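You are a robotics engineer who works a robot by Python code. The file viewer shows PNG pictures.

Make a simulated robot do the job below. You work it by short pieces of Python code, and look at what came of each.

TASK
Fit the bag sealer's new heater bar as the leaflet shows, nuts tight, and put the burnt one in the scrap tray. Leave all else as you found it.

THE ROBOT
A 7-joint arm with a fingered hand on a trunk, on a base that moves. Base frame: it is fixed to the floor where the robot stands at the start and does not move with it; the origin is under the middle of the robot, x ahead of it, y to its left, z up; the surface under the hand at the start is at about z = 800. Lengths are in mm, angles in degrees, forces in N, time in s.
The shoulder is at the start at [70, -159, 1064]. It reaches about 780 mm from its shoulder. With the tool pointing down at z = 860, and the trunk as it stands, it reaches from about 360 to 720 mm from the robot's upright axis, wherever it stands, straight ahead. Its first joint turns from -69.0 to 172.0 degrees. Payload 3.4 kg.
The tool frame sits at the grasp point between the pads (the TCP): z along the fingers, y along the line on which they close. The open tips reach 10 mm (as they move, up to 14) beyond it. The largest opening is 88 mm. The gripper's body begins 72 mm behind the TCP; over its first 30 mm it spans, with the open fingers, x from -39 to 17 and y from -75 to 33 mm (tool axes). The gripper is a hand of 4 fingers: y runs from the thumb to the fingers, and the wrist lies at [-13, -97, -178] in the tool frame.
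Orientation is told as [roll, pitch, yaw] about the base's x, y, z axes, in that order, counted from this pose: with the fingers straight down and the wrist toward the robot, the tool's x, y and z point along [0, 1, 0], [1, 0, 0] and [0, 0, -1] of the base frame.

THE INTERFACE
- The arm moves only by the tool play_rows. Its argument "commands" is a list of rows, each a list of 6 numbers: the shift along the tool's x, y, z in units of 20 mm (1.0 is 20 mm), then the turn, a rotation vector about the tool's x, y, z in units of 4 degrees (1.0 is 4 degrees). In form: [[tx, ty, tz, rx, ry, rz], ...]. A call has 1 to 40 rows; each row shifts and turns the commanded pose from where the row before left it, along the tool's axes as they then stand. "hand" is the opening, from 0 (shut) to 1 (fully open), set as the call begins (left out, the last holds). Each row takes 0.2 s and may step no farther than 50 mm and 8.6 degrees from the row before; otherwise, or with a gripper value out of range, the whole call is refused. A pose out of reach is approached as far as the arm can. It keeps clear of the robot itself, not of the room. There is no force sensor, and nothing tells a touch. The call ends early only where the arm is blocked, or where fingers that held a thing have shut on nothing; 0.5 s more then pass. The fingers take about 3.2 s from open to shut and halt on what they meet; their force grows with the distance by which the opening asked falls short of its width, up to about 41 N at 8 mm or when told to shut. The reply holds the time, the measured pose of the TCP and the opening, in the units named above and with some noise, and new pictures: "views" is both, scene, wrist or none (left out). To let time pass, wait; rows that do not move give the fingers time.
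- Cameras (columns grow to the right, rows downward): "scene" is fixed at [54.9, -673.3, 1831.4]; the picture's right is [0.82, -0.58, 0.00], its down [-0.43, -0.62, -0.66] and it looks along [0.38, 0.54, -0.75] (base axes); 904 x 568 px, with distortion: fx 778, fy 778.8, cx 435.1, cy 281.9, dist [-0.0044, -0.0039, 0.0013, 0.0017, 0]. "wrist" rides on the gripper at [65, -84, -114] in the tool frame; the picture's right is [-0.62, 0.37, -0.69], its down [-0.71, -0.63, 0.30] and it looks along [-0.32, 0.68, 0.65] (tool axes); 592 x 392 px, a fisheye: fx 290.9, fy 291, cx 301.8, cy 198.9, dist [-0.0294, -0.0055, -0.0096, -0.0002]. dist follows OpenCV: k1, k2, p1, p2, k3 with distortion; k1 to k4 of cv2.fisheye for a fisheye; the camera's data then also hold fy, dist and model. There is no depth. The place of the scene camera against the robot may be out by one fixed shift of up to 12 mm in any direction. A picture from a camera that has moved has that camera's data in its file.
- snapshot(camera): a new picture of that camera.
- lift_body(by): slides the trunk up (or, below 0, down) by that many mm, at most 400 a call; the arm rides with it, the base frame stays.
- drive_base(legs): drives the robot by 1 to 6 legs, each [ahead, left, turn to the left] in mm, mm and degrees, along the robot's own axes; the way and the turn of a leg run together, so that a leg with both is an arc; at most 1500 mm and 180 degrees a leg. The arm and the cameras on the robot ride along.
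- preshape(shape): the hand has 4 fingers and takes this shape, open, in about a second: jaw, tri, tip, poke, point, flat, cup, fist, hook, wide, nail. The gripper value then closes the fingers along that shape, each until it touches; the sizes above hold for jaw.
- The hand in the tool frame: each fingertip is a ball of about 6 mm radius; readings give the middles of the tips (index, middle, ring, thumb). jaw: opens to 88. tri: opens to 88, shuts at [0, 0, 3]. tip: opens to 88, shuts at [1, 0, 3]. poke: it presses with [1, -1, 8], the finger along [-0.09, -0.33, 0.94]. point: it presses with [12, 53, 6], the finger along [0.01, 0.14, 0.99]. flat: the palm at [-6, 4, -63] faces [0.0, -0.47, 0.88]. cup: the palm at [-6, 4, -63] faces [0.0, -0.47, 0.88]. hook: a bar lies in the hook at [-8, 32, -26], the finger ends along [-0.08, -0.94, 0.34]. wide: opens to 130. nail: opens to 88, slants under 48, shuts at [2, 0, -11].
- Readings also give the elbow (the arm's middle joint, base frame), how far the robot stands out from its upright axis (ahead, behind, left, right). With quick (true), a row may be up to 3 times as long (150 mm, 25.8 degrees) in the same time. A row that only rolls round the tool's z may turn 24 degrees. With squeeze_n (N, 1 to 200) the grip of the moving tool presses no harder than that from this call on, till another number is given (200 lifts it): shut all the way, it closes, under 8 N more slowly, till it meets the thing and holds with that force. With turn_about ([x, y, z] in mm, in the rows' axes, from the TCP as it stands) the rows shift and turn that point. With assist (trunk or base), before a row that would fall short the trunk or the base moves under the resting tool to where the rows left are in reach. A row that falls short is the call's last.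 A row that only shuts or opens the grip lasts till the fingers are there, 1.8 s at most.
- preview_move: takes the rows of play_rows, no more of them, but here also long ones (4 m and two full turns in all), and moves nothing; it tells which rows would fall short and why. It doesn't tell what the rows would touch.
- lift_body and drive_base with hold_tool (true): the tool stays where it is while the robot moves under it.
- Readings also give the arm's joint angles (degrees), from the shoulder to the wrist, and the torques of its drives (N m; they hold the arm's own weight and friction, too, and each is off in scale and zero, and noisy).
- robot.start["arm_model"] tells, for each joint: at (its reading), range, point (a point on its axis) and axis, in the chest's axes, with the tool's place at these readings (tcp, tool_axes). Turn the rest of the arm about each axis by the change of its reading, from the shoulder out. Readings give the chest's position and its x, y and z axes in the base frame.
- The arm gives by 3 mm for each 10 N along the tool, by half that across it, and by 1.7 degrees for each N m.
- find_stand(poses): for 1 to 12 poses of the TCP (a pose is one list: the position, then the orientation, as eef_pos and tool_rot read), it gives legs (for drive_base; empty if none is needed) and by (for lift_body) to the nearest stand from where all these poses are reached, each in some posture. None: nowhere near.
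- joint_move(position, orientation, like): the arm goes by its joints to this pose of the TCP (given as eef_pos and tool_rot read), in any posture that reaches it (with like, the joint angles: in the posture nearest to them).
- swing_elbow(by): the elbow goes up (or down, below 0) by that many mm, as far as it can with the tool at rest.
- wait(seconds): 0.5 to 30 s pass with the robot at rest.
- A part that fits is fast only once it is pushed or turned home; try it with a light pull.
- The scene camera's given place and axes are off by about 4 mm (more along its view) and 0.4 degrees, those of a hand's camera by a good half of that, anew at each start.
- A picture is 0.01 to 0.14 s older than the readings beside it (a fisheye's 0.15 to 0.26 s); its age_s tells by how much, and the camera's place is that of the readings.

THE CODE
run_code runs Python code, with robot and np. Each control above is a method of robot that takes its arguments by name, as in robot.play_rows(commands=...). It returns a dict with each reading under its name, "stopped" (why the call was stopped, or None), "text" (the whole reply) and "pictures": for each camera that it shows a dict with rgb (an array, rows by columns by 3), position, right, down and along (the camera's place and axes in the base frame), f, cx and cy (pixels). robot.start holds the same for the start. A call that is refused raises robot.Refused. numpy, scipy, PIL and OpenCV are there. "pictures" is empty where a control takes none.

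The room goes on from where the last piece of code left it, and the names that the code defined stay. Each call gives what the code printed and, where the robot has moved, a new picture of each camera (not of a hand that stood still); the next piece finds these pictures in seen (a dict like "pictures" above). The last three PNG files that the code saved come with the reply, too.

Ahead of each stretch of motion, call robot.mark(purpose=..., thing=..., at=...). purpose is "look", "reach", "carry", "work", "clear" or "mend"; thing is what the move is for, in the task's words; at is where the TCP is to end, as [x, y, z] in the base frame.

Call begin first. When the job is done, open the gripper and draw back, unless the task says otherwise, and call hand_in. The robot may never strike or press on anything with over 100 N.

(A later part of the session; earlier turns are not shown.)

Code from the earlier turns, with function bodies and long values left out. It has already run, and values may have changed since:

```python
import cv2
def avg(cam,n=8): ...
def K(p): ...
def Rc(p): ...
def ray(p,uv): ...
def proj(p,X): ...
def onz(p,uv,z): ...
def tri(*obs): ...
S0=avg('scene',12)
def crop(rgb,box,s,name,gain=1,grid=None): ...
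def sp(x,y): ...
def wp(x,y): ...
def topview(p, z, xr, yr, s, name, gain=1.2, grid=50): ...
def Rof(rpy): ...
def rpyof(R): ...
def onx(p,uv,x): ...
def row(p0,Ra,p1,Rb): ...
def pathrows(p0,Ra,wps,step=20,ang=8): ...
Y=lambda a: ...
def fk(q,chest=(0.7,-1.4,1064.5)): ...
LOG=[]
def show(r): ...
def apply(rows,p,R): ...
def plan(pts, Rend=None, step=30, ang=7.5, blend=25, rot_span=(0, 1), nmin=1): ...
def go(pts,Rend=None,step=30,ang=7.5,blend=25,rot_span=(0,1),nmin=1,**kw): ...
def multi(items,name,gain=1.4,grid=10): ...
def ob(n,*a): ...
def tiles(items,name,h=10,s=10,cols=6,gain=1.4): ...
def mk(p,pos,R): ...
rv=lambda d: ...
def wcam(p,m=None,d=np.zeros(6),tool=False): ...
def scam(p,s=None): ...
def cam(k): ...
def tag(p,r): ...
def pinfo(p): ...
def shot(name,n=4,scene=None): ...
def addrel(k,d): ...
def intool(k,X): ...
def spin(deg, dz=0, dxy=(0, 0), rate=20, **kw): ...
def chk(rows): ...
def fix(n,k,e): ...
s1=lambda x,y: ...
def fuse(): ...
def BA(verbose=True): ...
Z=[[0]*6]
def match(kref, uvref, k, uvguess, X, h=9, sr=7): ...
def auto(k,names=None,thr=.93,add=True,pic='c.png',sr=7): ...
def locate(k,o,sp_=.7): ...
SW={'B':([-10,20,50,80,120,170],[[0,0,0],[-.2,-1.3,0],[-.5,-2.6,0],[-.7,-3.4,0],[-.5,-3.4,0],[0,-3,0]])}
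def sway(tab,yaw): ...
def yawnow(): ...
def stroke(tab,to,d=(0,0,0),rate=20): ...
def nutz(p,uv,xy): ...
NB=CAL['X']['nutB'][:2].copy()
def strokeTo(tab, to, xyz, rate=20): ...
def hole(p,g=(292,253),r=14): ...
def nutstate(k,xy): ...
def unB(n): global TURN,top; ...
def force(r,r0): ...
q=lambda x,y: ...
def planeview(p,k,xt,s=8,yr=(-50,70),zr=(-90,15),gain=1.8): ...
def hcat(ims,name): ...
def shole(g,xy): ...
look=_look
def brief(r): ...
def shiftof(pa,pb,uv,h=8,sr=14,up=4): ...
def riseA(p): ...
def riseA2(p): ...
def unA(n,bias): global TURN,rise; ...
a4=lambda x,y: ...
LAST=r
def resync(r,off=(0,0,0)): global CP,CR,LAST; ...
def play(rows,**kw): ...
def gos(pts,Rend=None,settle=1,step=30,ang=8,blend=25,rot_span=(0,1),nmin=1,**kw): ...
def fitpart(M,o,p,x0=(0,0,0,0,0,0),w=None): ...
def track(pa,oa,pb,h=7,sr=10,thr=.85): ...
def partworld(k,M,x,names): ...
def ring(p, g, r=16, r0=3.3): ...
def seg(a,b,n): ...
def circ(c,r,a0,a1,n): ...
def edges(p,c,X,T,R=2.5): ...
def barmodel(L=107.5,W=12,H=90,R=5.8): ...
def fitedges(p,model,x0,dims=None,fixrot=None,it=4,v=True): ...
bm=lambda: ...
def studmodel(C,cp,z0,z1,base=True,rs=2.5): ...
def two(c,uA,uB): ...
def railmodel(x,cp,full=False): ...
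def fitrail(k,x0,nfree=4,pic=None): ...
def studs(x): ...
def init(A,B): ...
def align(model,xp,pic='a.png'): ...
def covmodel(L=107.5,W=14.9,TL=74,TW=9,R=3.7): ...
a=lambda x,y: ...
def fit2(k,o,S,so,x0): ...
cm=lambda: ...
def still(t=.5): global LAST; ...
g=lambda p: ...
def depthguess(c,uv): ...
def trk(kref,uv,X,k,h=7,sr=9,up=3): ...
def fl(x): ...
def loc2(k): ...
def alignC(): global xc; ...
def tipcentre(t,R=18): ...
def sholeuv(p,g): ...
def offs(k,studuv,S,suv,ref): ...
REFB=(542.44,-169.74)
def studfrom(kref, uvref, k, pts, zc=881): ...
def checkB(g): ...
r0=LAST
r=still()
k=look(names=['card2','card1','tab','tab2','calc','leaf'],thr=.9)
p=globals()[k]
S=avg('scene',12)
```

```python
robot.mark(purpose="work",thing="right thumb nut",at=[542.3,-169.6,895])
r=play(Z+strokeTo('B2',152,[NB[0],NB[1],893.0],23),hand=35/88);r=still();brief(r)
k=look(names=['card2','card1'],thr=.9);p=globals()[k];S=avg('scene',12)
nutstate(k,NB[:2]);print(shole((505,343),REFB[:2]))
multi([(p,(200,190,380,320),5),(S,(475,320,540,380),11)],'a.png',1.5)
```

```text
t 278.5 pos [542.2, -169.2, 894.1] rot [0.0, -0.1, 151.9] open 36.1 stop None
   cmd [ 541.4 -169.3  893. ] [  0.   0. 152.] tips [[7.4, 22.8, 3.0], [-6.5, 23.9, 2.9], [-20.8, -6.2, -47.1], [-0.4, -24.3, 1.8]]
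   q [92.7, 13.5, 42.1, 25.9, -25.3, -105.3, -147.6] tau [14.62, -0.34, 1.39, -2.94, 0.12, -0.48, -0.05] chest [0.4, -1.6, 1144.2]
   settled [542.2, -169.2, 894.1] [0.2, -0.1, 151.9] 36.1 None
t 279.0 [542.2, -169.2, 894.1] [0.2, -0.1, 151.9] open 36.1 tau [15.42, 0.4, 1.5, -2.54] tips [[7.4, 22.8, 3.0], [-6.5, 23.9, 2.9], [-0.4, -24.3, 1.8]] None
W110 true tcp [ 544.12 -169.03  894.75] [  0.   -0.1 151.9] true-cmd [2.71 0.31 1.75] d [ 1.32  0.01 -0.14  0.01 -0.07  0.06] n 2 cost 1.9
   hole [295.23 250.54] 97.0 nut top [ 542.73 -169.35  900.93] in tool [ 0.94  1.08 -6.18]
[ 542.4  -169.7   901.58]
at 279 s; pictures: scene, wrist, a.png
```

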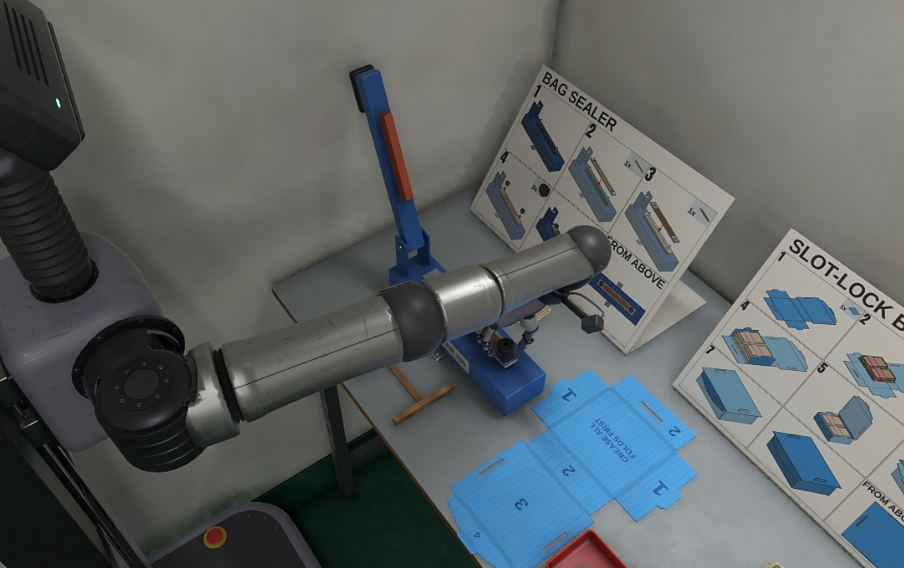

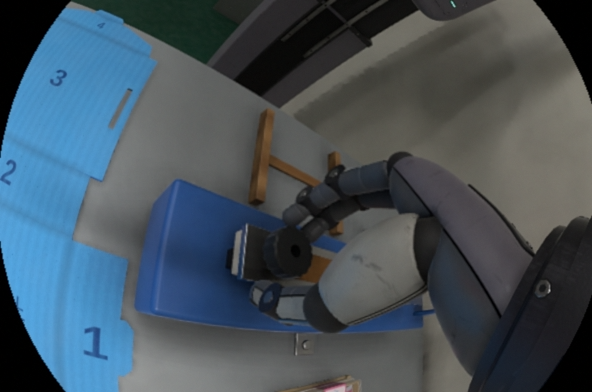

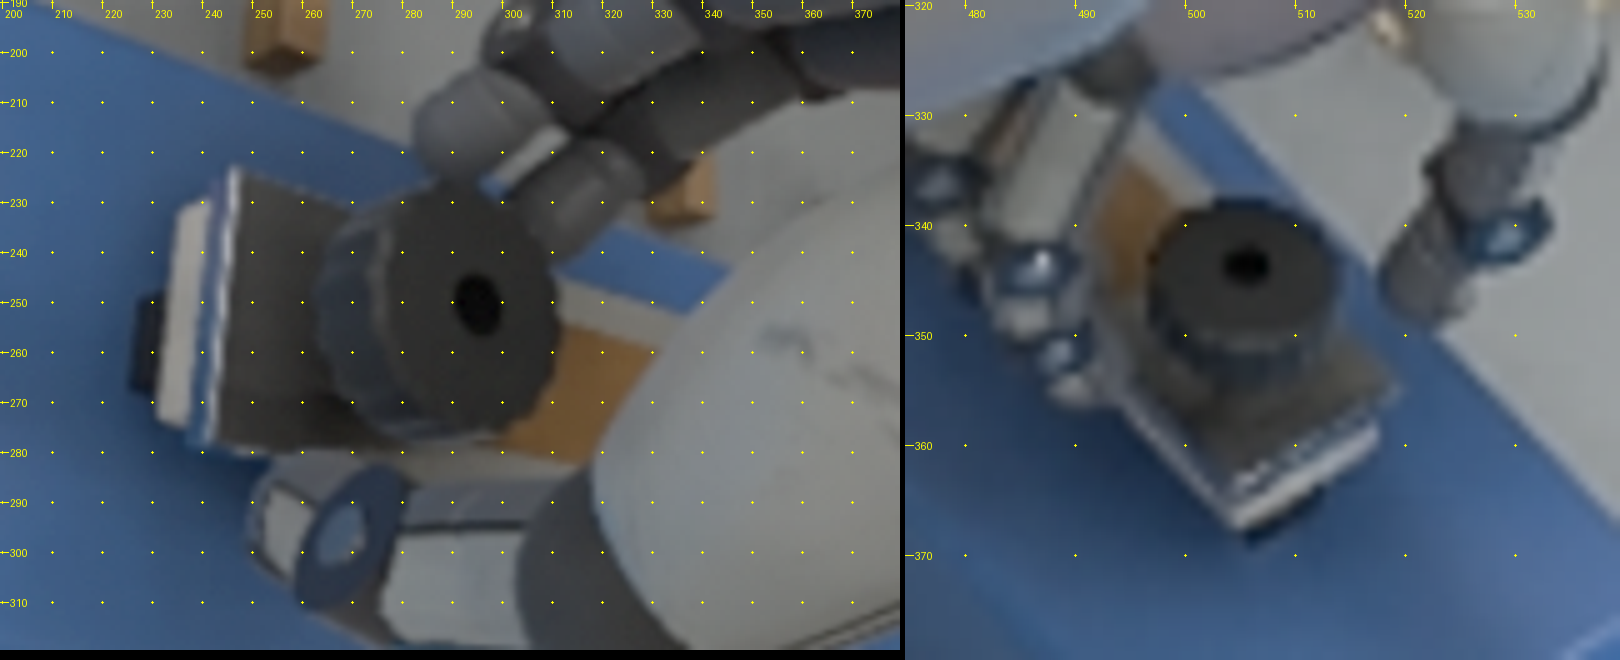

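```python
HB=[901.94,901.58]
def cycleB(top,sq=16):
    robot.mark(purpose="work",thing="right thumb nut",at=[542.3,-169.6,round(top-5.5,1)])
    r=play(Z*2+strokeTo('B2',-15,[NB[0],NB[1],max(top-9,890.6)],20),hand=.12,squeeze_n=sq,quiet=True);brief(r)
    w=robot.snapshot(camera='wrist')['pictures']['wrist'];print('  hole',hole(w))
    r=play(Z+strokeTo('B2',152,[NB[0],NB[1],max(top-8,891.5)],23),hand=35/88,quiet=True);brief(r)
    X=shole((505,344),REFB[:2]);HB.append(round(X[2],2));print('  nut top',X)
    return X[2]
t=cycleB(901.6)
if HB[-2]-HB[-1]>.2: t=cycleB(t)
print(HB)
p=avg('wrist',3);S=avg('scene',12);print(hole(p))
multi([(p,(200,190,380,320),5),(S,(475,320,540,380),11)],'a.png',1.5)
```

```text
t 282.5 [540.8, -171.9, 894.4] [0.2, 0.1, -15.0] open 18.8 tau [13.25, 0.1, -0.38, -4.77] tips [[8.6, 15.4, 2.9], [-8.3, 13.7, 2.5], [1.1, -16.6, 1.7]] None
  hole (array([292.51, 249.55]), np.float64(97.5))
t 285.9 [542.9, -169.1, 895.8] [0.0, -0.3, 152.0] open 35.5 tau [15.49, -0.33, 1.35, -2.38] tips [[6.8, 23.3, 3.3], [-6.5, 23.0, 2.8], [1.1, -23.6, 1.3]] None
  nut top [ 542.32 -169.63  901.04]
t 289.4 [541.4, -172.1, 895.7] [0.2, 0.0, -14.9] open 20.0 tau [10.98, 0.22, -0.74, -3.37] tips [[8.5, 15.0, 2.3], [-7.4, 15.3, 1.9], [0.8, -15.3, 1.5]] None
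  hole (array([292.1 , 250.74]), np.float64(95.8))
t 292.8 [543.7, -169.8, 896.8] [-0.1, -0.3, 152.0] open 35.5 tau [14.38, -0.2, 1.46, -2.73] tips [[7.6, 22.9, 2.4], [-6.8, 23.1, 2.7], [0.0, -23.9, 2.4]] None
  nut top [ 542.35 -169.65  900.87]
[901.94, 901.58, np.float64(901.04), np.float64(900.87)]
(array([292.6 , 250.89]), np.float64(94.5))
at 293 s; pictures: scene, wrist, a.png
```

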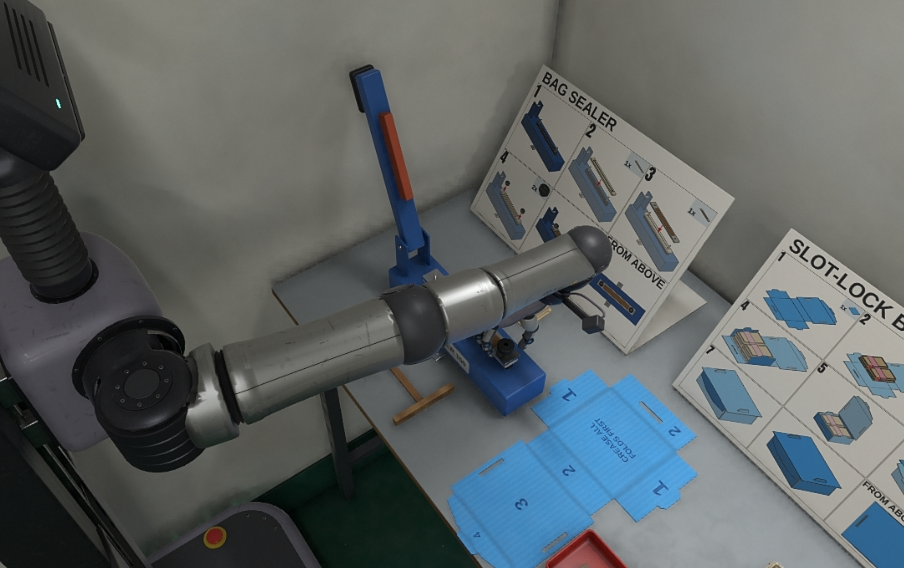

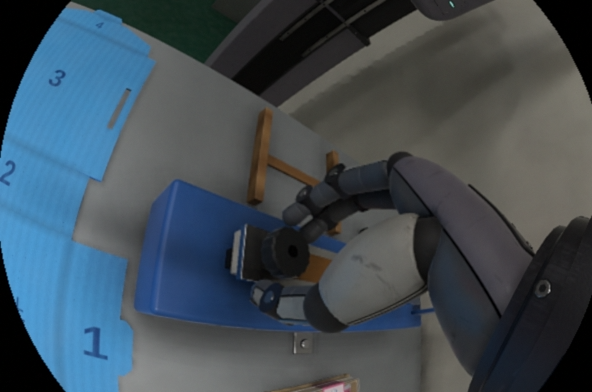

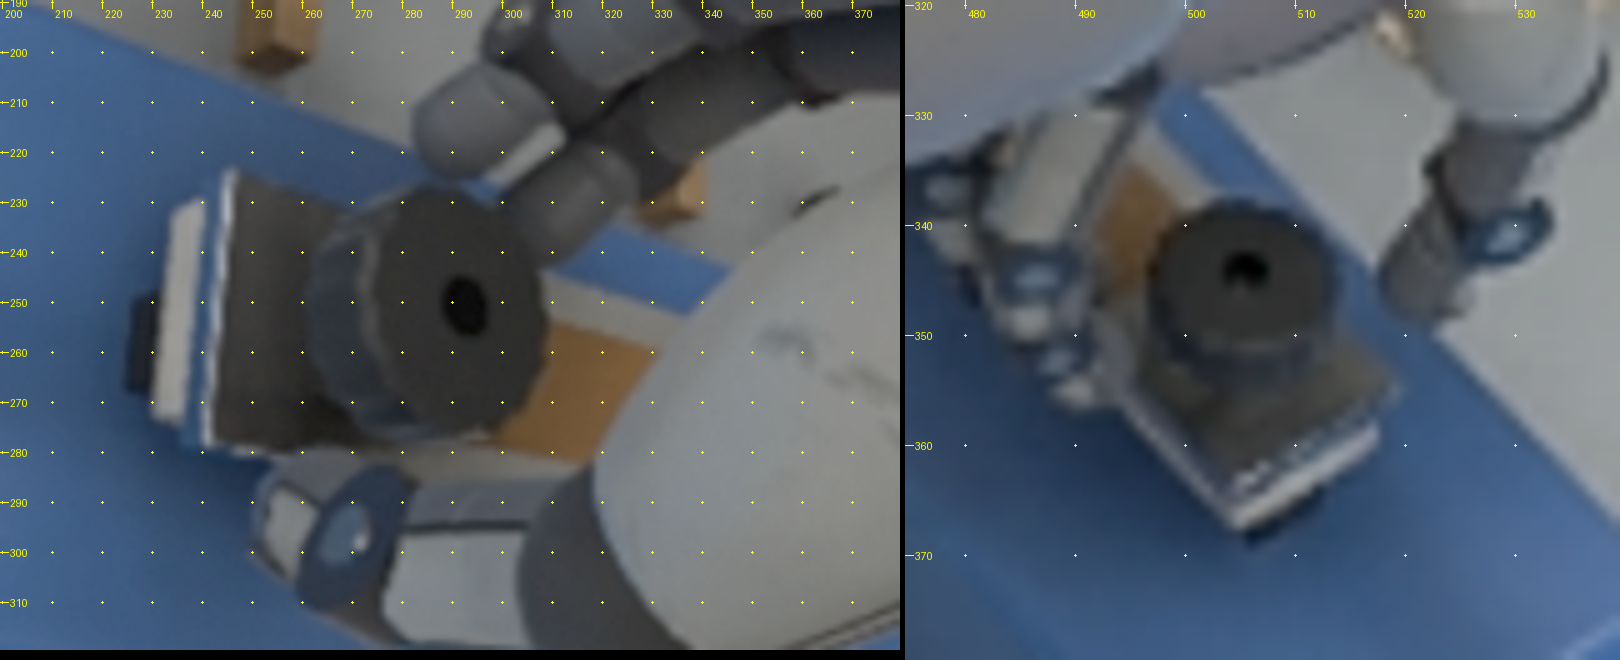

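```python
c=cam('W110');dzB=proj(c,np.array([[NB[0],NB[1],901.5]]))[0]-proj(c,np.array([[NB[0],NB[1],900.5]]))[0];print(dzB)
def topB(p):
    s1_,m1=shiftof(W110,p,(243,229));s2_,m2=shiftof(W110,p,(235,272));e=hole(p)[0]-hole(W110)[0]-(s1_+s2_)/2*1.08
    return round(901.5+e@dzB/(dzB@dzB),2),round(m1,2),round(m2,2)
print([topB(x) for x in (W107,W108,W110,p)])
SW['B2']=([-20,65,155],[[1.5,-.5,0],[.6,.3,0],[1.1,-.26,0]])
PB=[p]
def cycleB(top,sq=16):
    robot.mark(purpose="work",thing="right thumb nut",at=[542.3,-169.6,round(top-5.5,1)])
    r=play(Z*2+strokeTo('B2',-15,[NB[0],NB[1],max(top-9,890.6)],20),hand=.12,squeeze_n=sq,quiet=True);brief(r)
    r=play(Z+strokeTo('B2',152,[NB[0],NB[1],max(top-8.7,891.0)],23),hand=35/88,quiet=True);brief(r)
    p=avg('wrist',3);PB.append(p);t=topB(p);print('  nut top',t,hole(p))
    return t[0]
t=topB(p)[0]
for i in range(3): t=cycleB(t)
S=avg('scene',12)
multi([(PB[-1],(200,190,380,320),5),(S,(475,320,540,380),11)],'a.png',1.5)
```

```text
[ 1.37 -0.37]
[(np.float64(905.23), 0.97, 0.94), (np.float64(901.95), 0.95, 0.99), (np.float64(901.5), 1.0, 1.0), (np.float64(900.41), 0.96, 0.96)]
t 296.5 [541.5, -167.7, 893.9] [0.1, -0.1, -15.2] open 16.4 tau [10.74, 0.2, -0.43, -3.18] tips [[8.4, 13.9, 3.6], [-7.9, 14.3, 3.6], [-0.8, -15.7, 1.9]] None
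t 300.1 [542.4, -170.0, 893.7] [0.0, 0.0, 152.0] open 34.5 tau [14.74, -0.15, 1.67, -2.66] tips [[7.4, 22.9, 4.3], [-6.9, 24.6, 4.0], [-0.6, -25.5, 3.3]] None
  nut top (np.float64(900.21), 0.98, 0.98) (array([293.65, 251.65]), np.float64(96.5))
t 304.2 [542.1, -168.7, 893.5] [0.0, -0.2, -14.9] open 17.8 tau [12.03, -0.11, 0.02, -4.24] tips [[7.1, 14.1, 2.5], [-8.4, 13.4, 2.6], [-0.3, -16.7, 1.7]] None
t 307.8 [543.8, -168.3, 892.8] [0.2, -0.1, 151.8] open 34.5 tau [15.24, 0.63, 1.57, -2.22] tips [[6.7, 24.2, 2.3], [-7.3, 22.5, 3.0], [0.6, -24.2, 1.8]] None
  nut top (np.float64(900.0), 0.95, 0.96) (array([292.09, 248.49]), np.float64(95.3))
t 311.4 [540.5, -172.8, 892.8] [0.1, -0.4, -15.4] open 18.1 tau [12.6, -0.03, 0.6, -4.6] tips [[7.0, 15.3, 2.9], [-6.7, 13.8, 2.3], [-0.1, -16.0, 2.1]] None
t 315.7 [544.5, -169.4, 892.4] [0.1, 0.0, 152.0] open 35.5 tau [15.67, 0.56, 1.8, -2.02] tips [[7.8, 23.3, 4.0], [-6.7, 22.4, 3.3], [-0.5, -25.2, 2.3]] None
  nut top (np.float64(899.5), 0.98, 0.97) (array([293.83, 248.68]), np.float64(95.4))
at 316 s; pictures: scene, wrist, a.png
```

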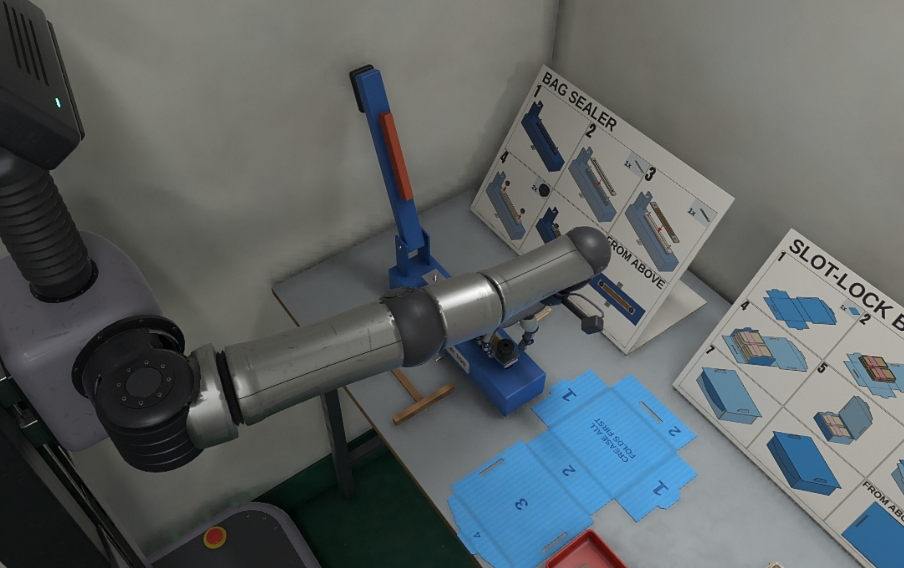

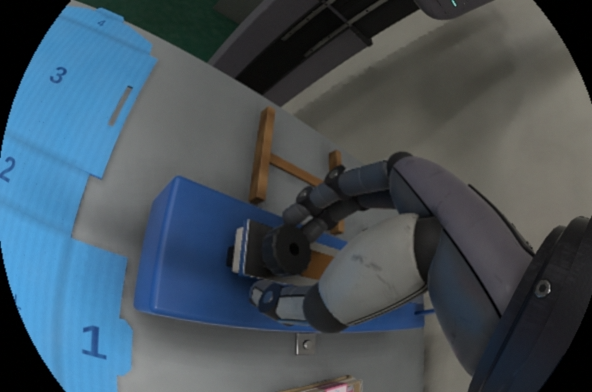

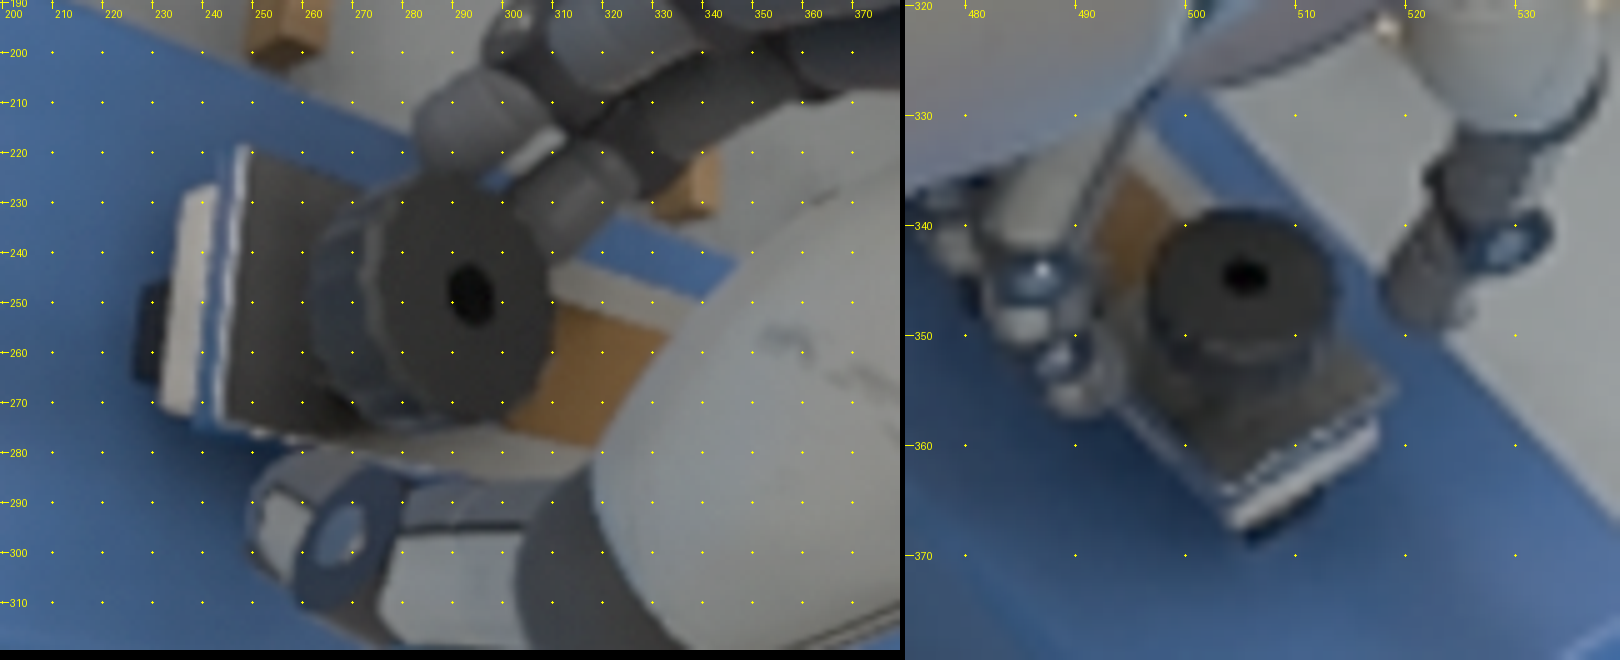

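```python
print(shole((505,345),REFB[:2]))
SW['B2']=([-20,65,155],[[1.3,-.3,0],[.8,.3,0],[1.7,0,0]])
def cycleB(zc,zo,sq=16):
    robot.mark(purpose="work",thing="right thumb nut",at=[542.3,-169.6,zc+2])
    r=play(Z*2+strokeTo('B2',-15,[NB[0],NB[1],zc],20),hand=.12,squeeze_n=sq,quiet=True);brief(r)
    r=play(Z+strokeTo('B2',152,[NB[0],NB[1],zo],23),hand=35/88,quiet=True);brief(r)
    p=avg('wrist',3);PB.append(p);t=topB(p);X=shole((505,345),REFB[:2]);print('  nut top',t,X,hole(p))
    return X[2]
for i in range(3): t=cycleB(892,892.6)
S=avg('scene',12)
multi([(PB[-1],(200,190,380,320),5),(S,(475,320,540,380),11)],'a.png',1.5)
```

```text
[ 542.39 -169.7   898.99]
t 319.3 [542.1, -170.0, 892.1] [0.2, -0.2, -15.2] open 16.9 tau [13.76, 0.68, -1.86, -5.03] tips [[7.8, 14.2, 4.0], [-7.6, 14.3, 2.7], [-0.2, -17.0, 1.7]] None
t 322.7 [543.1, -171.5, 894.8] [-0.3, -0.3, 151.8] open 35.4 tau [14.49, -0.15, 1.65, -2.26] tips [[7.6, 23.3, 2.9], [-7.7, 22.7, 2.8], [-0.6, -23.4, 2.0]] None
  nut top (np.float64(898.51), 0.94, 0.93) [ 542.37 -169.67  898.48] (array([292.87, 251.61]), np.float64(92.4))
t 326.2 [541.5, -170.8, 894.0] [0.2, -0.1, -15.3] open 20.0 tau [13.62, 0.84, -2.78, -4.58] tips [[8.4, 15.1, 2.8], [-7.5, 14.9, 3.2], [-0.1, -17.6, 1.6]] None
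t 329.9 [543.6, -170.3, 895.0] [-0.2, -0.1, 151.9] open 35.8 tau [15.5, 0.37, 1.93, -1.99] tips [[7.0, 23.1, 2.7], [-7.3, 24.5, 3.6], [0.4, -25.0, 2.0]] None
  nut top (np.float64(897.95), 0.97, 0.94) [ 542.41 -169.71  898.5 ] (array([291.79, 252.33]), np.float64(90.8))
t 333.4 [541.9, -170.4, 893.6] [0.4, -0.2, -15.3] open 20.1 tau [12.93, 0.95, -2.75, -4.45] tips [[7.5, 14.2, 2.7], [-7.2, 14.6, 3.0], [0.2, -16.3, 1.8]] None
t 337.0 [542.1, -170.7, 895.1] [-0.2, -0.1, 152.0] open 35.4 tau [15.33, -0.21, 1.76, -1.65] tips [[6.3, 23.5, 4.0], [-8.4, 22.7, 2.4], [0.0, -24.0, 1.7]] None
  nut top (np.float64(897.53), 0.96, 0.95) [ 542.44 -169.74  898.29] (array([292.35, 252.52]), np.float64(93.9))
at 337 s; pictures: scene, wrist, a.png
```

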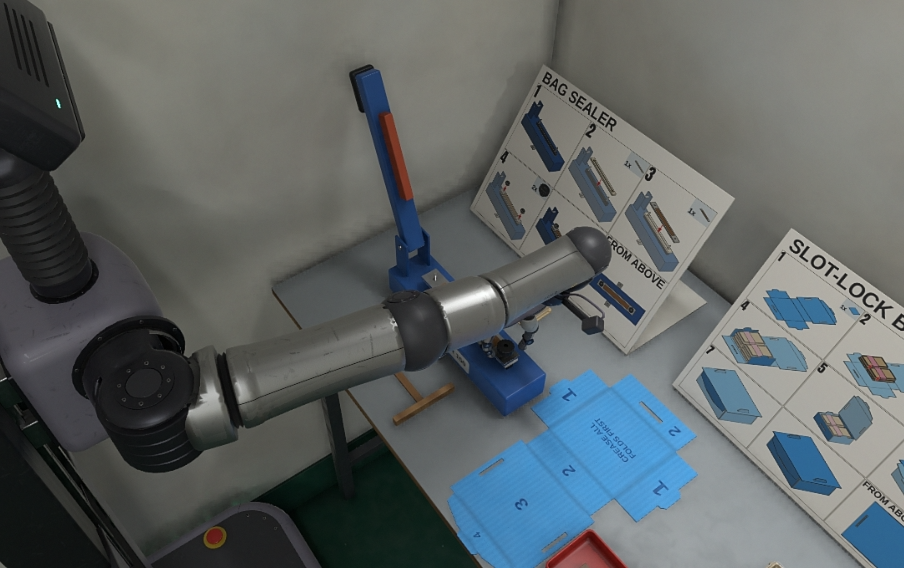

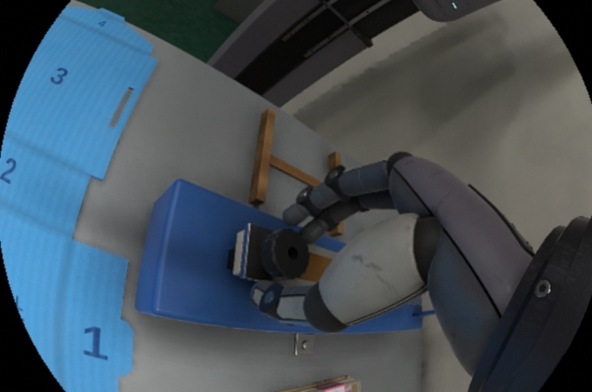

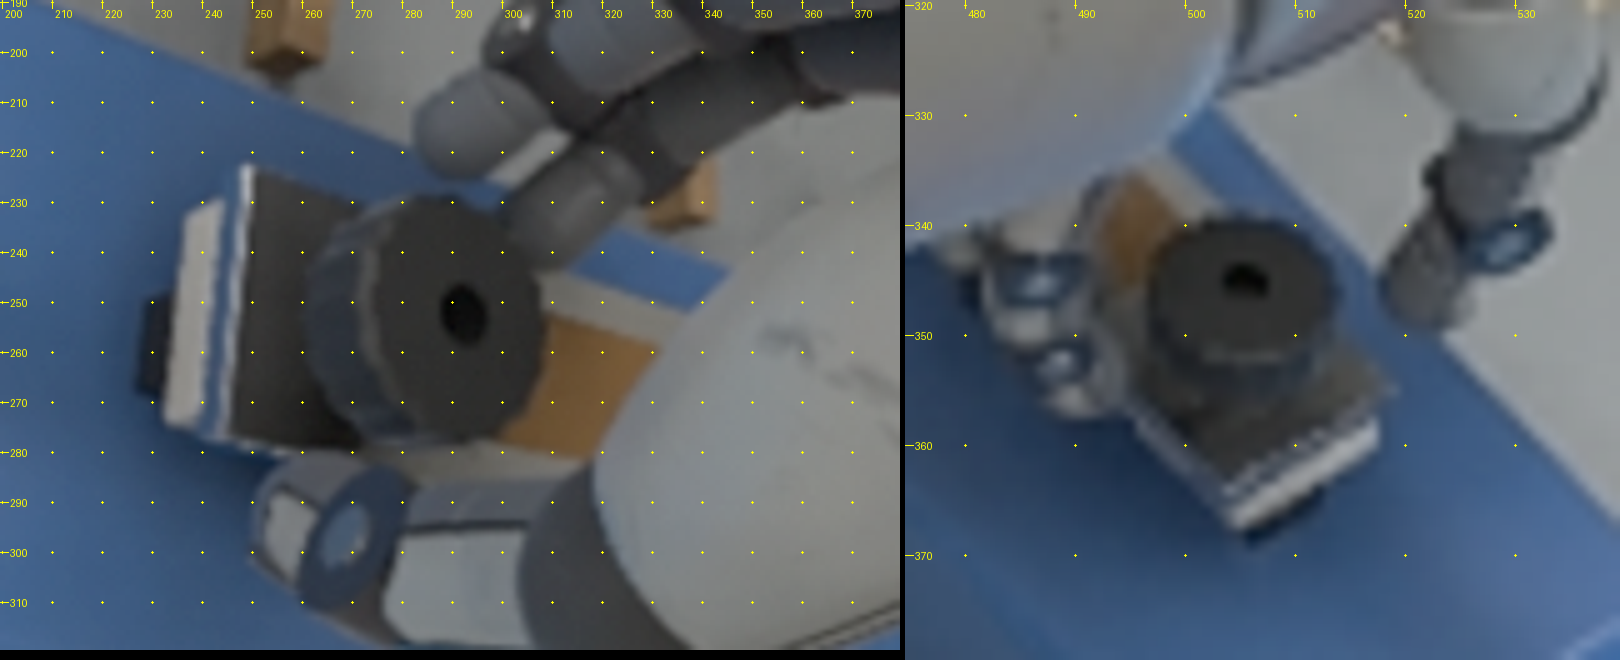

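```python
for l in LOG[-20:]: print(l['clock'],l['tool_rot'],l['opening'],l['joint angles'],l['joint torques'][4:],l['elbow'])
print()
for l in LOG[:22]: print(l['clock'],l['tool_rot'],rpyof(l['CR'])[2].round(1),l['opening'],l['joint torques'][4:],[l['fingertips'][i] for i in (0,1,3)])
def unwrap(p,z,name=None,R=16,sc=14):
    c=wcam(tag(p,LAST),d=np.zeros(6)) if 'tR' not in p else wcam(p,d=np.zeros(6))
    X=onz(c,hole(p)[0],z);g=np.arange(-R*sc,R*sc+1)/sc;U,V=np.meshgrid(g,g)
    P=np.stack([X[0]-V,X[1]-U,np.full_like(U,z)],-1).reshape(-1,3);uv=proj(c,P).reshape(*U.shape,2).astype(np.float32)
    return cv2.remap(p['rgb'],uv[...,0],uv[...,1],cv2.INTER_CUBIC)
from PIL import Image
ims=[unwrap(q,898.5) for q in PB[-4:]]
Image.fromarray(np.clip(np.hstack(ims).astype(float)*2.5,0,255).astype(np.uint8)).save('a.png')
```

```text
270.2 [-0.1, -0.1, 150.2] 20.0 [93.7, 14.1, 40.4, 27.8, -23.0, -103.9, -146.2] [0.57, -0.17, -0.07] [347.7, -207.8, 1140.3]
272.8 [0.2, -0.5, 64.7] 19.7 [120.1, 40.2, 26.9, 85.5, -10.0, -34.3, -79.2] [0.25, -0.15, 0.07] [276.4, -329.8, 1234.5]
274.6 [0.4, -0.2, -15.2] 20.3 [134.9, -2.0, -1.1, 108.8, 37.1, 12.4, -22.2] [0.11, 0.17, 0.0] [287.4, -151.0, 1321.0]
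278.5 [0.0, -0.1, 151.9] 36.1 [92.7, 13.5, 42.1, 25.9, -25.3, -105.3, -147.6] [0.12, -0.48, -0.05] [350.4, -203.4, 1135.7]
282.5 [0.2, 0.1, -15.0] 18.8 [135.1, -3.9, -2.5, 108.6, 32.7, 10.7, -16.5] [0.12, 0.92, 0.08] [286.6, -142.4, 1322.8]
285.9 [0.0, -0.3, 152.0] 35.5 [92.3, 13.8, 45.0, 25.6, -27.8, -106.1, -147.2] [0.13, -0.37, -0.06] [349.6, -206.9, 1137.6]
289.4 [0.2, 0.0, -14.9] 20.0 [135.1, -5.0, -3.1, 108.7, 28.4, 10.5, -11.4] [0.15, 0.48, 0.05] [286.4, -137.5, 1322.7]
292.8 [-0.1, -0.3, 152.0] 35.5 [92.2, 14.5, 46.7, 26.4, -29.5, -105.8, -146.7] [0.16, -0.48, -0.06] [349.3, -211.2, 1135.7]
296.5 [0.1, -0.1, -15.2] 16.4 [134.7, -7.2, -4.2, 108.3, 23.9, 9.4, -4.9] [0.15, 0.24, 0.1] [288.5, -128.4, 1317.1]
300.1 [0.0, 0.0, 152.0] 34.5 [91.6, 14.8, 49.1, 26.6, -31.7, -105.6, -146.1] [0.22, -0.32, 0.03] [347.3, -208.6, 1136.5]
304.2 [0.0, -0.2, -14.9] 17.8 [134.4, -7.5, -4.6, 108.3, 19.6, 9.8, -0.6] [0.14, 0.66, 0.13] [288.5, -125.6, 1317.6]
307.8 [0.2, -0.1, 151.8] 34.5 [90.5, 14.4, 51.9, 24.8, -34.1, -106.7, -145.8] [0.22, -0.29, 0.02] [346.8, -208.6, 1132.1]
311.4 [0.1, -0.4, -15.4] 18.1 [134.4, -8.6, -5.6, 108.6, 14.3, 9.6, 6.0] [0.14, 0.83, 0.22] [286.9, -119.7, 1317.2]
315.7 [0.1, 0.0, 152.0] 35.5 [89.9, 14.4, 53.5, 24.3, -35.8, -107.0, -145.9] [0.21, -0.3, 0.0] [346.0, -205.4, 1128.3]
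319.3 [0.2, -0.2, -15.2] 16.9 [133.9, -9.6, -6.2, 108.3, 9.2, 9.5, 11.9] [0.24, 1.16, 0.11] [287.8, -115.5, 1314.8]
322.7 [-0.3, -0.3, 151.8] 35.4 [90.0, 15.5, 56.1, 25.3, -37.7, -107.2, -145.2] [0.15, -0.45, -0.02] [348.1, -209.5, 1129.1]
326.2 [0.2, -0.1, -15.3] 20.0 [134.1, -10.7, -7.0, 108.4, 3.1, 9.0, 18.8] [0.26, 1.12, 0.08] [286.2, -111.1, 1315.5]
329.9 [-0.2, -0.1, 151.9] 35.8 [90.4, 16.1, 56.9, 26.8, -38.6, -106.7, -144.6] [0.17, -0.35, 0.05] [344.2, -214.8, 1129.9]
333.4 [0.4, -0.2, -15.3] 20.1 [134.1, -10.8, -7.0, 108.5, 1.8, 9.3, 20.2] [0.29, 0.91, 0.1] [288.2, -109.2, 1314.1]
337.0 [-0.2, -0.1, 152.0] 35.4 [90.2, 16.2, 57.5, 26.9, -39.3, -106.6, -144.6] [0.22, -0.29, 0.02] [345.1, -213.4, 1128.7]

3.5 [-0.1, 0.1, -9.9] -10.0 43.8 [-0.04, 0.49, -0.08] [[7.4, 28.6, 3.1], [-6.7, 27.6, 3.1], [-0.3, -29.7, 2.1]]
4.8 [-0.1, 0.2, -9.9] -10.0 36.3 [0.03, 0.46, -0.06] [[6.8, 25.7, 3.5], [-7.1, 25.0, 3.4], [0.2, -24.9, 2.7]]
6.4 [-0.1, 0.1, -9.9] -10.0 17.2 [0.05, 0.16, -0.05] [[10.1, 14.4, 3.4], [-7.1, 16.4, 2.8], [-0.1, -13.2, 0.7]]
8.6 [-0.3, 0.0, 79.9] 80.0 17.6 [0.71, 0.55, -0.1] [[8.2, 12.5, 1.8], [-8.6, 16.3, 1.9], [-0.1, -14.3, 1.5]]
11.5 [0.1, 0.0, -9.9] -10.0 39.4 [0.05, 0.33, 0.02] [[6.5, 25.1, 3.3], [-7.3, 25.2, 2.8], [-0.1, -26.2, 1.8]]
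12.9 [0.2, 0.0, -9.9] -10.0 18.2 [0.03, 0.72, 0.0] [[6.6, 14.9, 3.2], [-8.9, 14.3, 2.4], [1.2, -16.4, 2.0]]
16.2 [-0.1, -0.3, 159.7] 160.0 17.1 [0.52, -0.32, -0.04] [[7.8, 13.6, 3.1], [-7.1, 14.3, 2.6], [1.7, -15.1, 1.9]]
20.2 [0.1, -0.2, -15.1] -15.0 35.6 [-0.04, 0.36, -0.06] [[6.7, 22.8, 2.8], [-6.1, 24.0, 3.1], [0.0, -25.6, 2.8]]
23.9 [-0.2, -0.3, 154.7] 155.0 16.8 [0.39, -1.43, 0.05] [[8.8, 14.3, 2.9], [-8.2, 14.4, 1.6], [0.7, -15.5, 1.7]]
27.5 [0.0, -0.2, -15.0] -15.0 36.4 [-0.04, 0.34, -0.04] [[7.1, 23.5, 2.4], [-8.1, 23.3, 2.6], [-0.6, -25.3, 2.1]]
31.1 [0.1, -0.2, 155.1] 155.0 17.4 [0.09, -1.07, 0.02] [[7.1, 15.6, 2.7], [-7.1, 13.6, 2.5], [0.7, -15.1, 1.9]]
34.6 [0.0, -0.1, -15.5] -15.0 36.0 [0.12, 0.33, 0.03] [[8.8, 23.4, 3.7], [-6.8, 23.9, 3.5], [0.1, -24.9, 2.3]]
38.1 [-0.2, 0.0, 154.6] 155.0 17.0 [0.82, -0.64, -0.1] [[7.1, 15.1, 3.4], [-7.0, 16.4, 2.6], [0.2, -13.2, 2.6]]
41.7 [0.0, 0.0, -15.3] -15.0 36.1 [0.07, 0.38, -0.02] [[8.0, 23.0, 3.0], [-6.9, 23.9, 2.6], [0.1, -24.1, 2.4]]
45.3 [-0.1, -0.2, 154.8] 155.0 16.3 [1.03, -0.7, -0.09] [[8.2, 13.8, 3.6], [-8.9, 14.8, 3.1], [0.3, -14.5, 1.4]]
49.5 [-0.1, -0.1, -15.2] -15.0 35.9 [0.07, 0.41, -0.02] [[7.8, 23.1, 2.9], [-8.3, 24.2, 3.3], [0.2, -23.6, 2.2]]
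53.1 [-0.5, -0.3, 154.8] 155.0 17.1 [0.68, -0.98, -0.03] [[7.9, 14.8, 2.4], [-8.3, 15.1, 3.4], [0.9, -14.7, 2.1]]
56.6 [-0.1, -0.3, -15.2] -15.0 35.9 [0.12, 0.27, -0.01] [[6.7, 23.7, 2.9], [-7.1, 22.7, 4.1], [-0.2, -24.5, 2.1]]
60.4 [0.0, -0.4, 155.0] 155.0 14.7 [0.76, -0.6, -0.04] [[9.3, 11.9, 3.3], [-2.0, 15.1, 4.0], [-2.2, -16.4, 2.3]]
64.0 [0.0, -0.3, -15.2] -15.0 35.0 [0.13, 0.19, 0.03] [[7.6, 23.1, 4.1], [-7.0, 23.1, 3.7], [0.1, -24.0, 2.3]]
67.8 [-0.2, -0.4, 155.0] 155.0 14.3 [0.26, -0.4, -0.08] [[6.9, 13.5, 4.0], [-4.9, 14.9, 3.8], [-1.9, -15.6, 2.1]]
71.4 [0.0, 0.2, -15.2] -15.0 35.8 [0.11, 0.12, 0.02] [[7.9, 22.9, 2.8], [-6.6, 23.9, 2.2], [0.4, -24.6, 1.6]]
at 337 s; pictures: a.png
```

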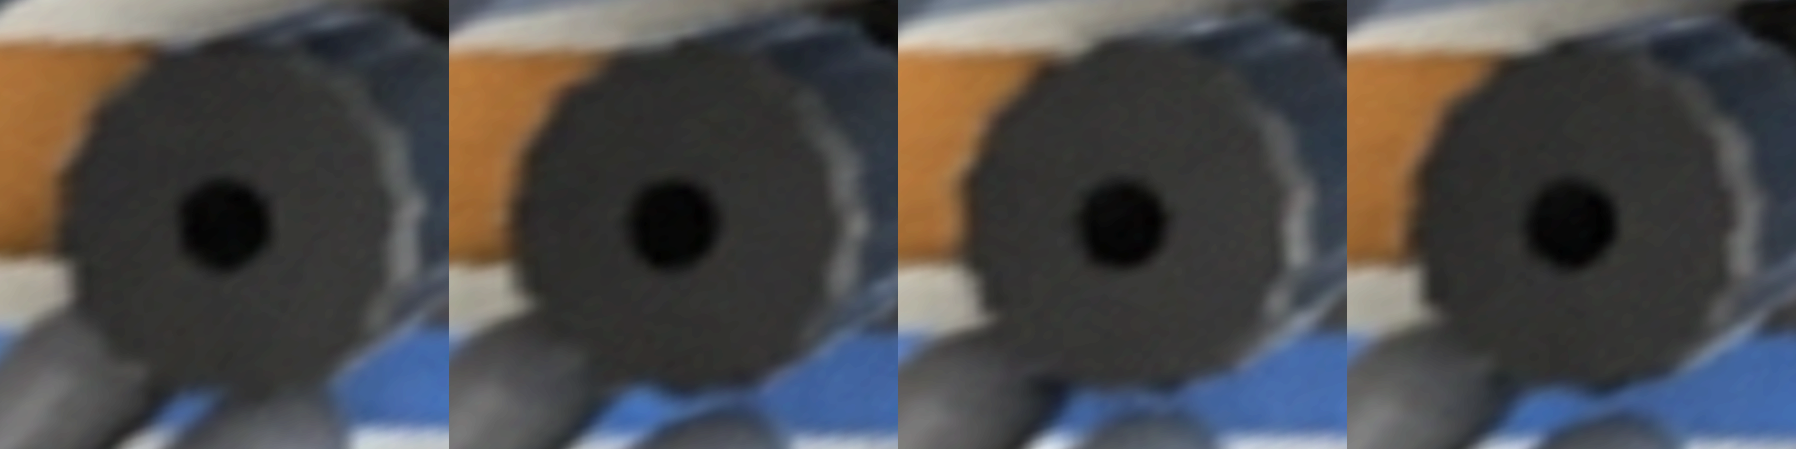

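```python
def polar(p,z,a0=0,a1=360):
    c=wcam(tag(p,LAST),d=np.zeros(6)) if 'tR' not in p else wcam(p,d=np.zeros(6))
    X=onz(c,hole(p)[0],z);A,Rr=np.meshgrid(np.radians(np.arange(a0,a1,.5)),np.arange(9,15,.05))
    P=np.stack([X[0]+Rr*np.cos(A),X[1]+Rr*np.sin(A),np.full_like(A,z)],-1).reshape(-1,3);uv=proj(c,P).reshape(*A.shape,2).astype(np.float32)
    return cv2.remap(p['rgb'],uv[...,0],uv[...,1],cv2.INTER_CUBIC)
def phase(p,z,a0=240,a1=320,Ns=(18,)):
    g=polar(p,z,a0,a1).astype(float).mean(2)[20:100];a=np.radians(np.arange(a0,a1,.5))
    m=cv2.GaussianBlur(g,(0,0),sigmaX=22,sigmaY=.1,borderType=cv2.BORDER_REFLECT);gr=np.gradient(m,axis=0)
    s=-((g-m)*gr).sum(0)/(gr**2).sum(0)*.05;w=np.hanning(len(a))**.5
    out=[]
    for N in Ns:
        f=((s-s.mean())*w*np.exp(1j*N*a)).sum()/w.sum()*2;out.append((N,round(abs(f),3),round(np.degrees(np.angle(f))/N,1)))
    return out
for q in PB[-4:]: print(phase(q,898.5,Ns=(12,14,16,18,20,22,24)))
def cycleB(zc,zo,sq=16,rate=20):
    robot.mark(purpose="work",thing="right thumb nut",at=[542.3,-169.6,zc+2])
    r=play(Z*2+strokeTo('B2',-15,[NB[0],NB[1],zc],rate),hand=.12,squeeze_n=sq,quiet=True);brief(r);print(r['joint torques'][4:])
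    r=play(Z+strokeTo('B2',152,[NB[0],NB[1],zo],23),hand=35/88,quiet=True);brief(r)
    p=tag(avg('wrist',4),r);PB.append(p);t=topB(p);X=shole((505,345),REFB[:2]);print('  nut top',t,X,hole(p),phase(p,898,Ns=(16,18,20)))
    return X[2]
SW['B2']=([-20,65,155],[[1.5,.5,0],[.8,.3,0],[1.5,-.3,0]])
t=cycleB(892,892.4,22)
ims=[unwrap(q,898) for q in PB[-4:]]
Image.fromarray(np.clip(np.hstack(ims).astype(float)*2.5,0,255).astype(np.uint8)).save('b.png')
S=avg('scene',12)
multi([(PB[-1],(200,190,380,320),4),(S,(485,325,525,375),11),(S0,(485,325,525,375),11)],'a.png',1.5)
```

```text
[(12, np.float64(0.107), np.float64(4.9)), (14, np.float64(0.192), np.float64(-8.0)), (16, np.float64(0.23), np.float64(5.4)), (18, np.float64(0.199), np.float64(-3.8)), (20, np.float64(0.127), np.float64(7.1)), (22, np.float64(0.065), np.float64(0.1)), (24, np.float64(0.032), np.float64(-6.1))]
[(12, np.float64(0.161), np.float64(-3.2)), (14, np.float64(0.247), np.float64(10.6)), (16, np.float64(0.265), np.float64(-1.0)), (18, np.float64(0.204), np.float64(-9.7)), (20, np.float64(0.118), np.float64(1.7)), (22, np.float64(0.057), np.float64(-5.4)), (24, np.float64(0.038), np.float64(2.2))]
[(12, np.float64(0.13), np.float64(10.6)), (14, np.float64(0.227), np.float64(-3.0)), (16, np.float64(0.262), np.float64(9.9)), (18, np.float64(0.213), np.float64(0.1)), (20, np.float64(0.122), np.float64(-7.5)), (22, np.float64(0.049), np.float64(3.1)), (24, np.float64(0.016), np.float64(-3.3))]
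[(12, np.float64(0.158), np.float64(4.8)), (14, np.float64(0.246), np.float64(-8.2)), (16, np.float64(0.252), np.float64(5.1)), (18, np.float64(0.17), np.float64(-4.5)), (20, np.float64(0.059), np.float64(6.4)), (22, np.float64(0.025), np.float64(4.7)), (24, np.float64(0.04), np.float64(-1.2))]
t 340.5 [543.9, -179.2, 893.9] [0.0, -0.3, -15.7] open 8.5 tau [12.24, -1.42, 3.81, -2.96] tips [[7.6, 12.4, 2.4], [-10.0, 7.0, 0.8], [-5.8, -1.4, -2.0]] None
[-0.01, 0.49, 0.3]
t 343.8 [543.5, -169.6, 891.9] [-0.3, -0.2, 152.1] open 35.7 tau [15.5, 0.68, 1.87, -1.65] tips [[7.0, 24.2, 3.1], [-7.3, 23.5, 3.2], [0.2, -23.7, 3.4]] None
  nut top (np.float64(897.97), 0.93, 0.93) [ 542.37 -169.67  898.4 ] (array([292.28, 250.8 ]), np.float64(93.7)) [(16, np.float64(0.234), np.float64(10.2)), (18, np.float64(0.195), np.float64(0.3)), (20, np.float64(0.105), np.float64(-7.1))]
at 344 s; pictures: scene, wrist, b.png, a.png
```

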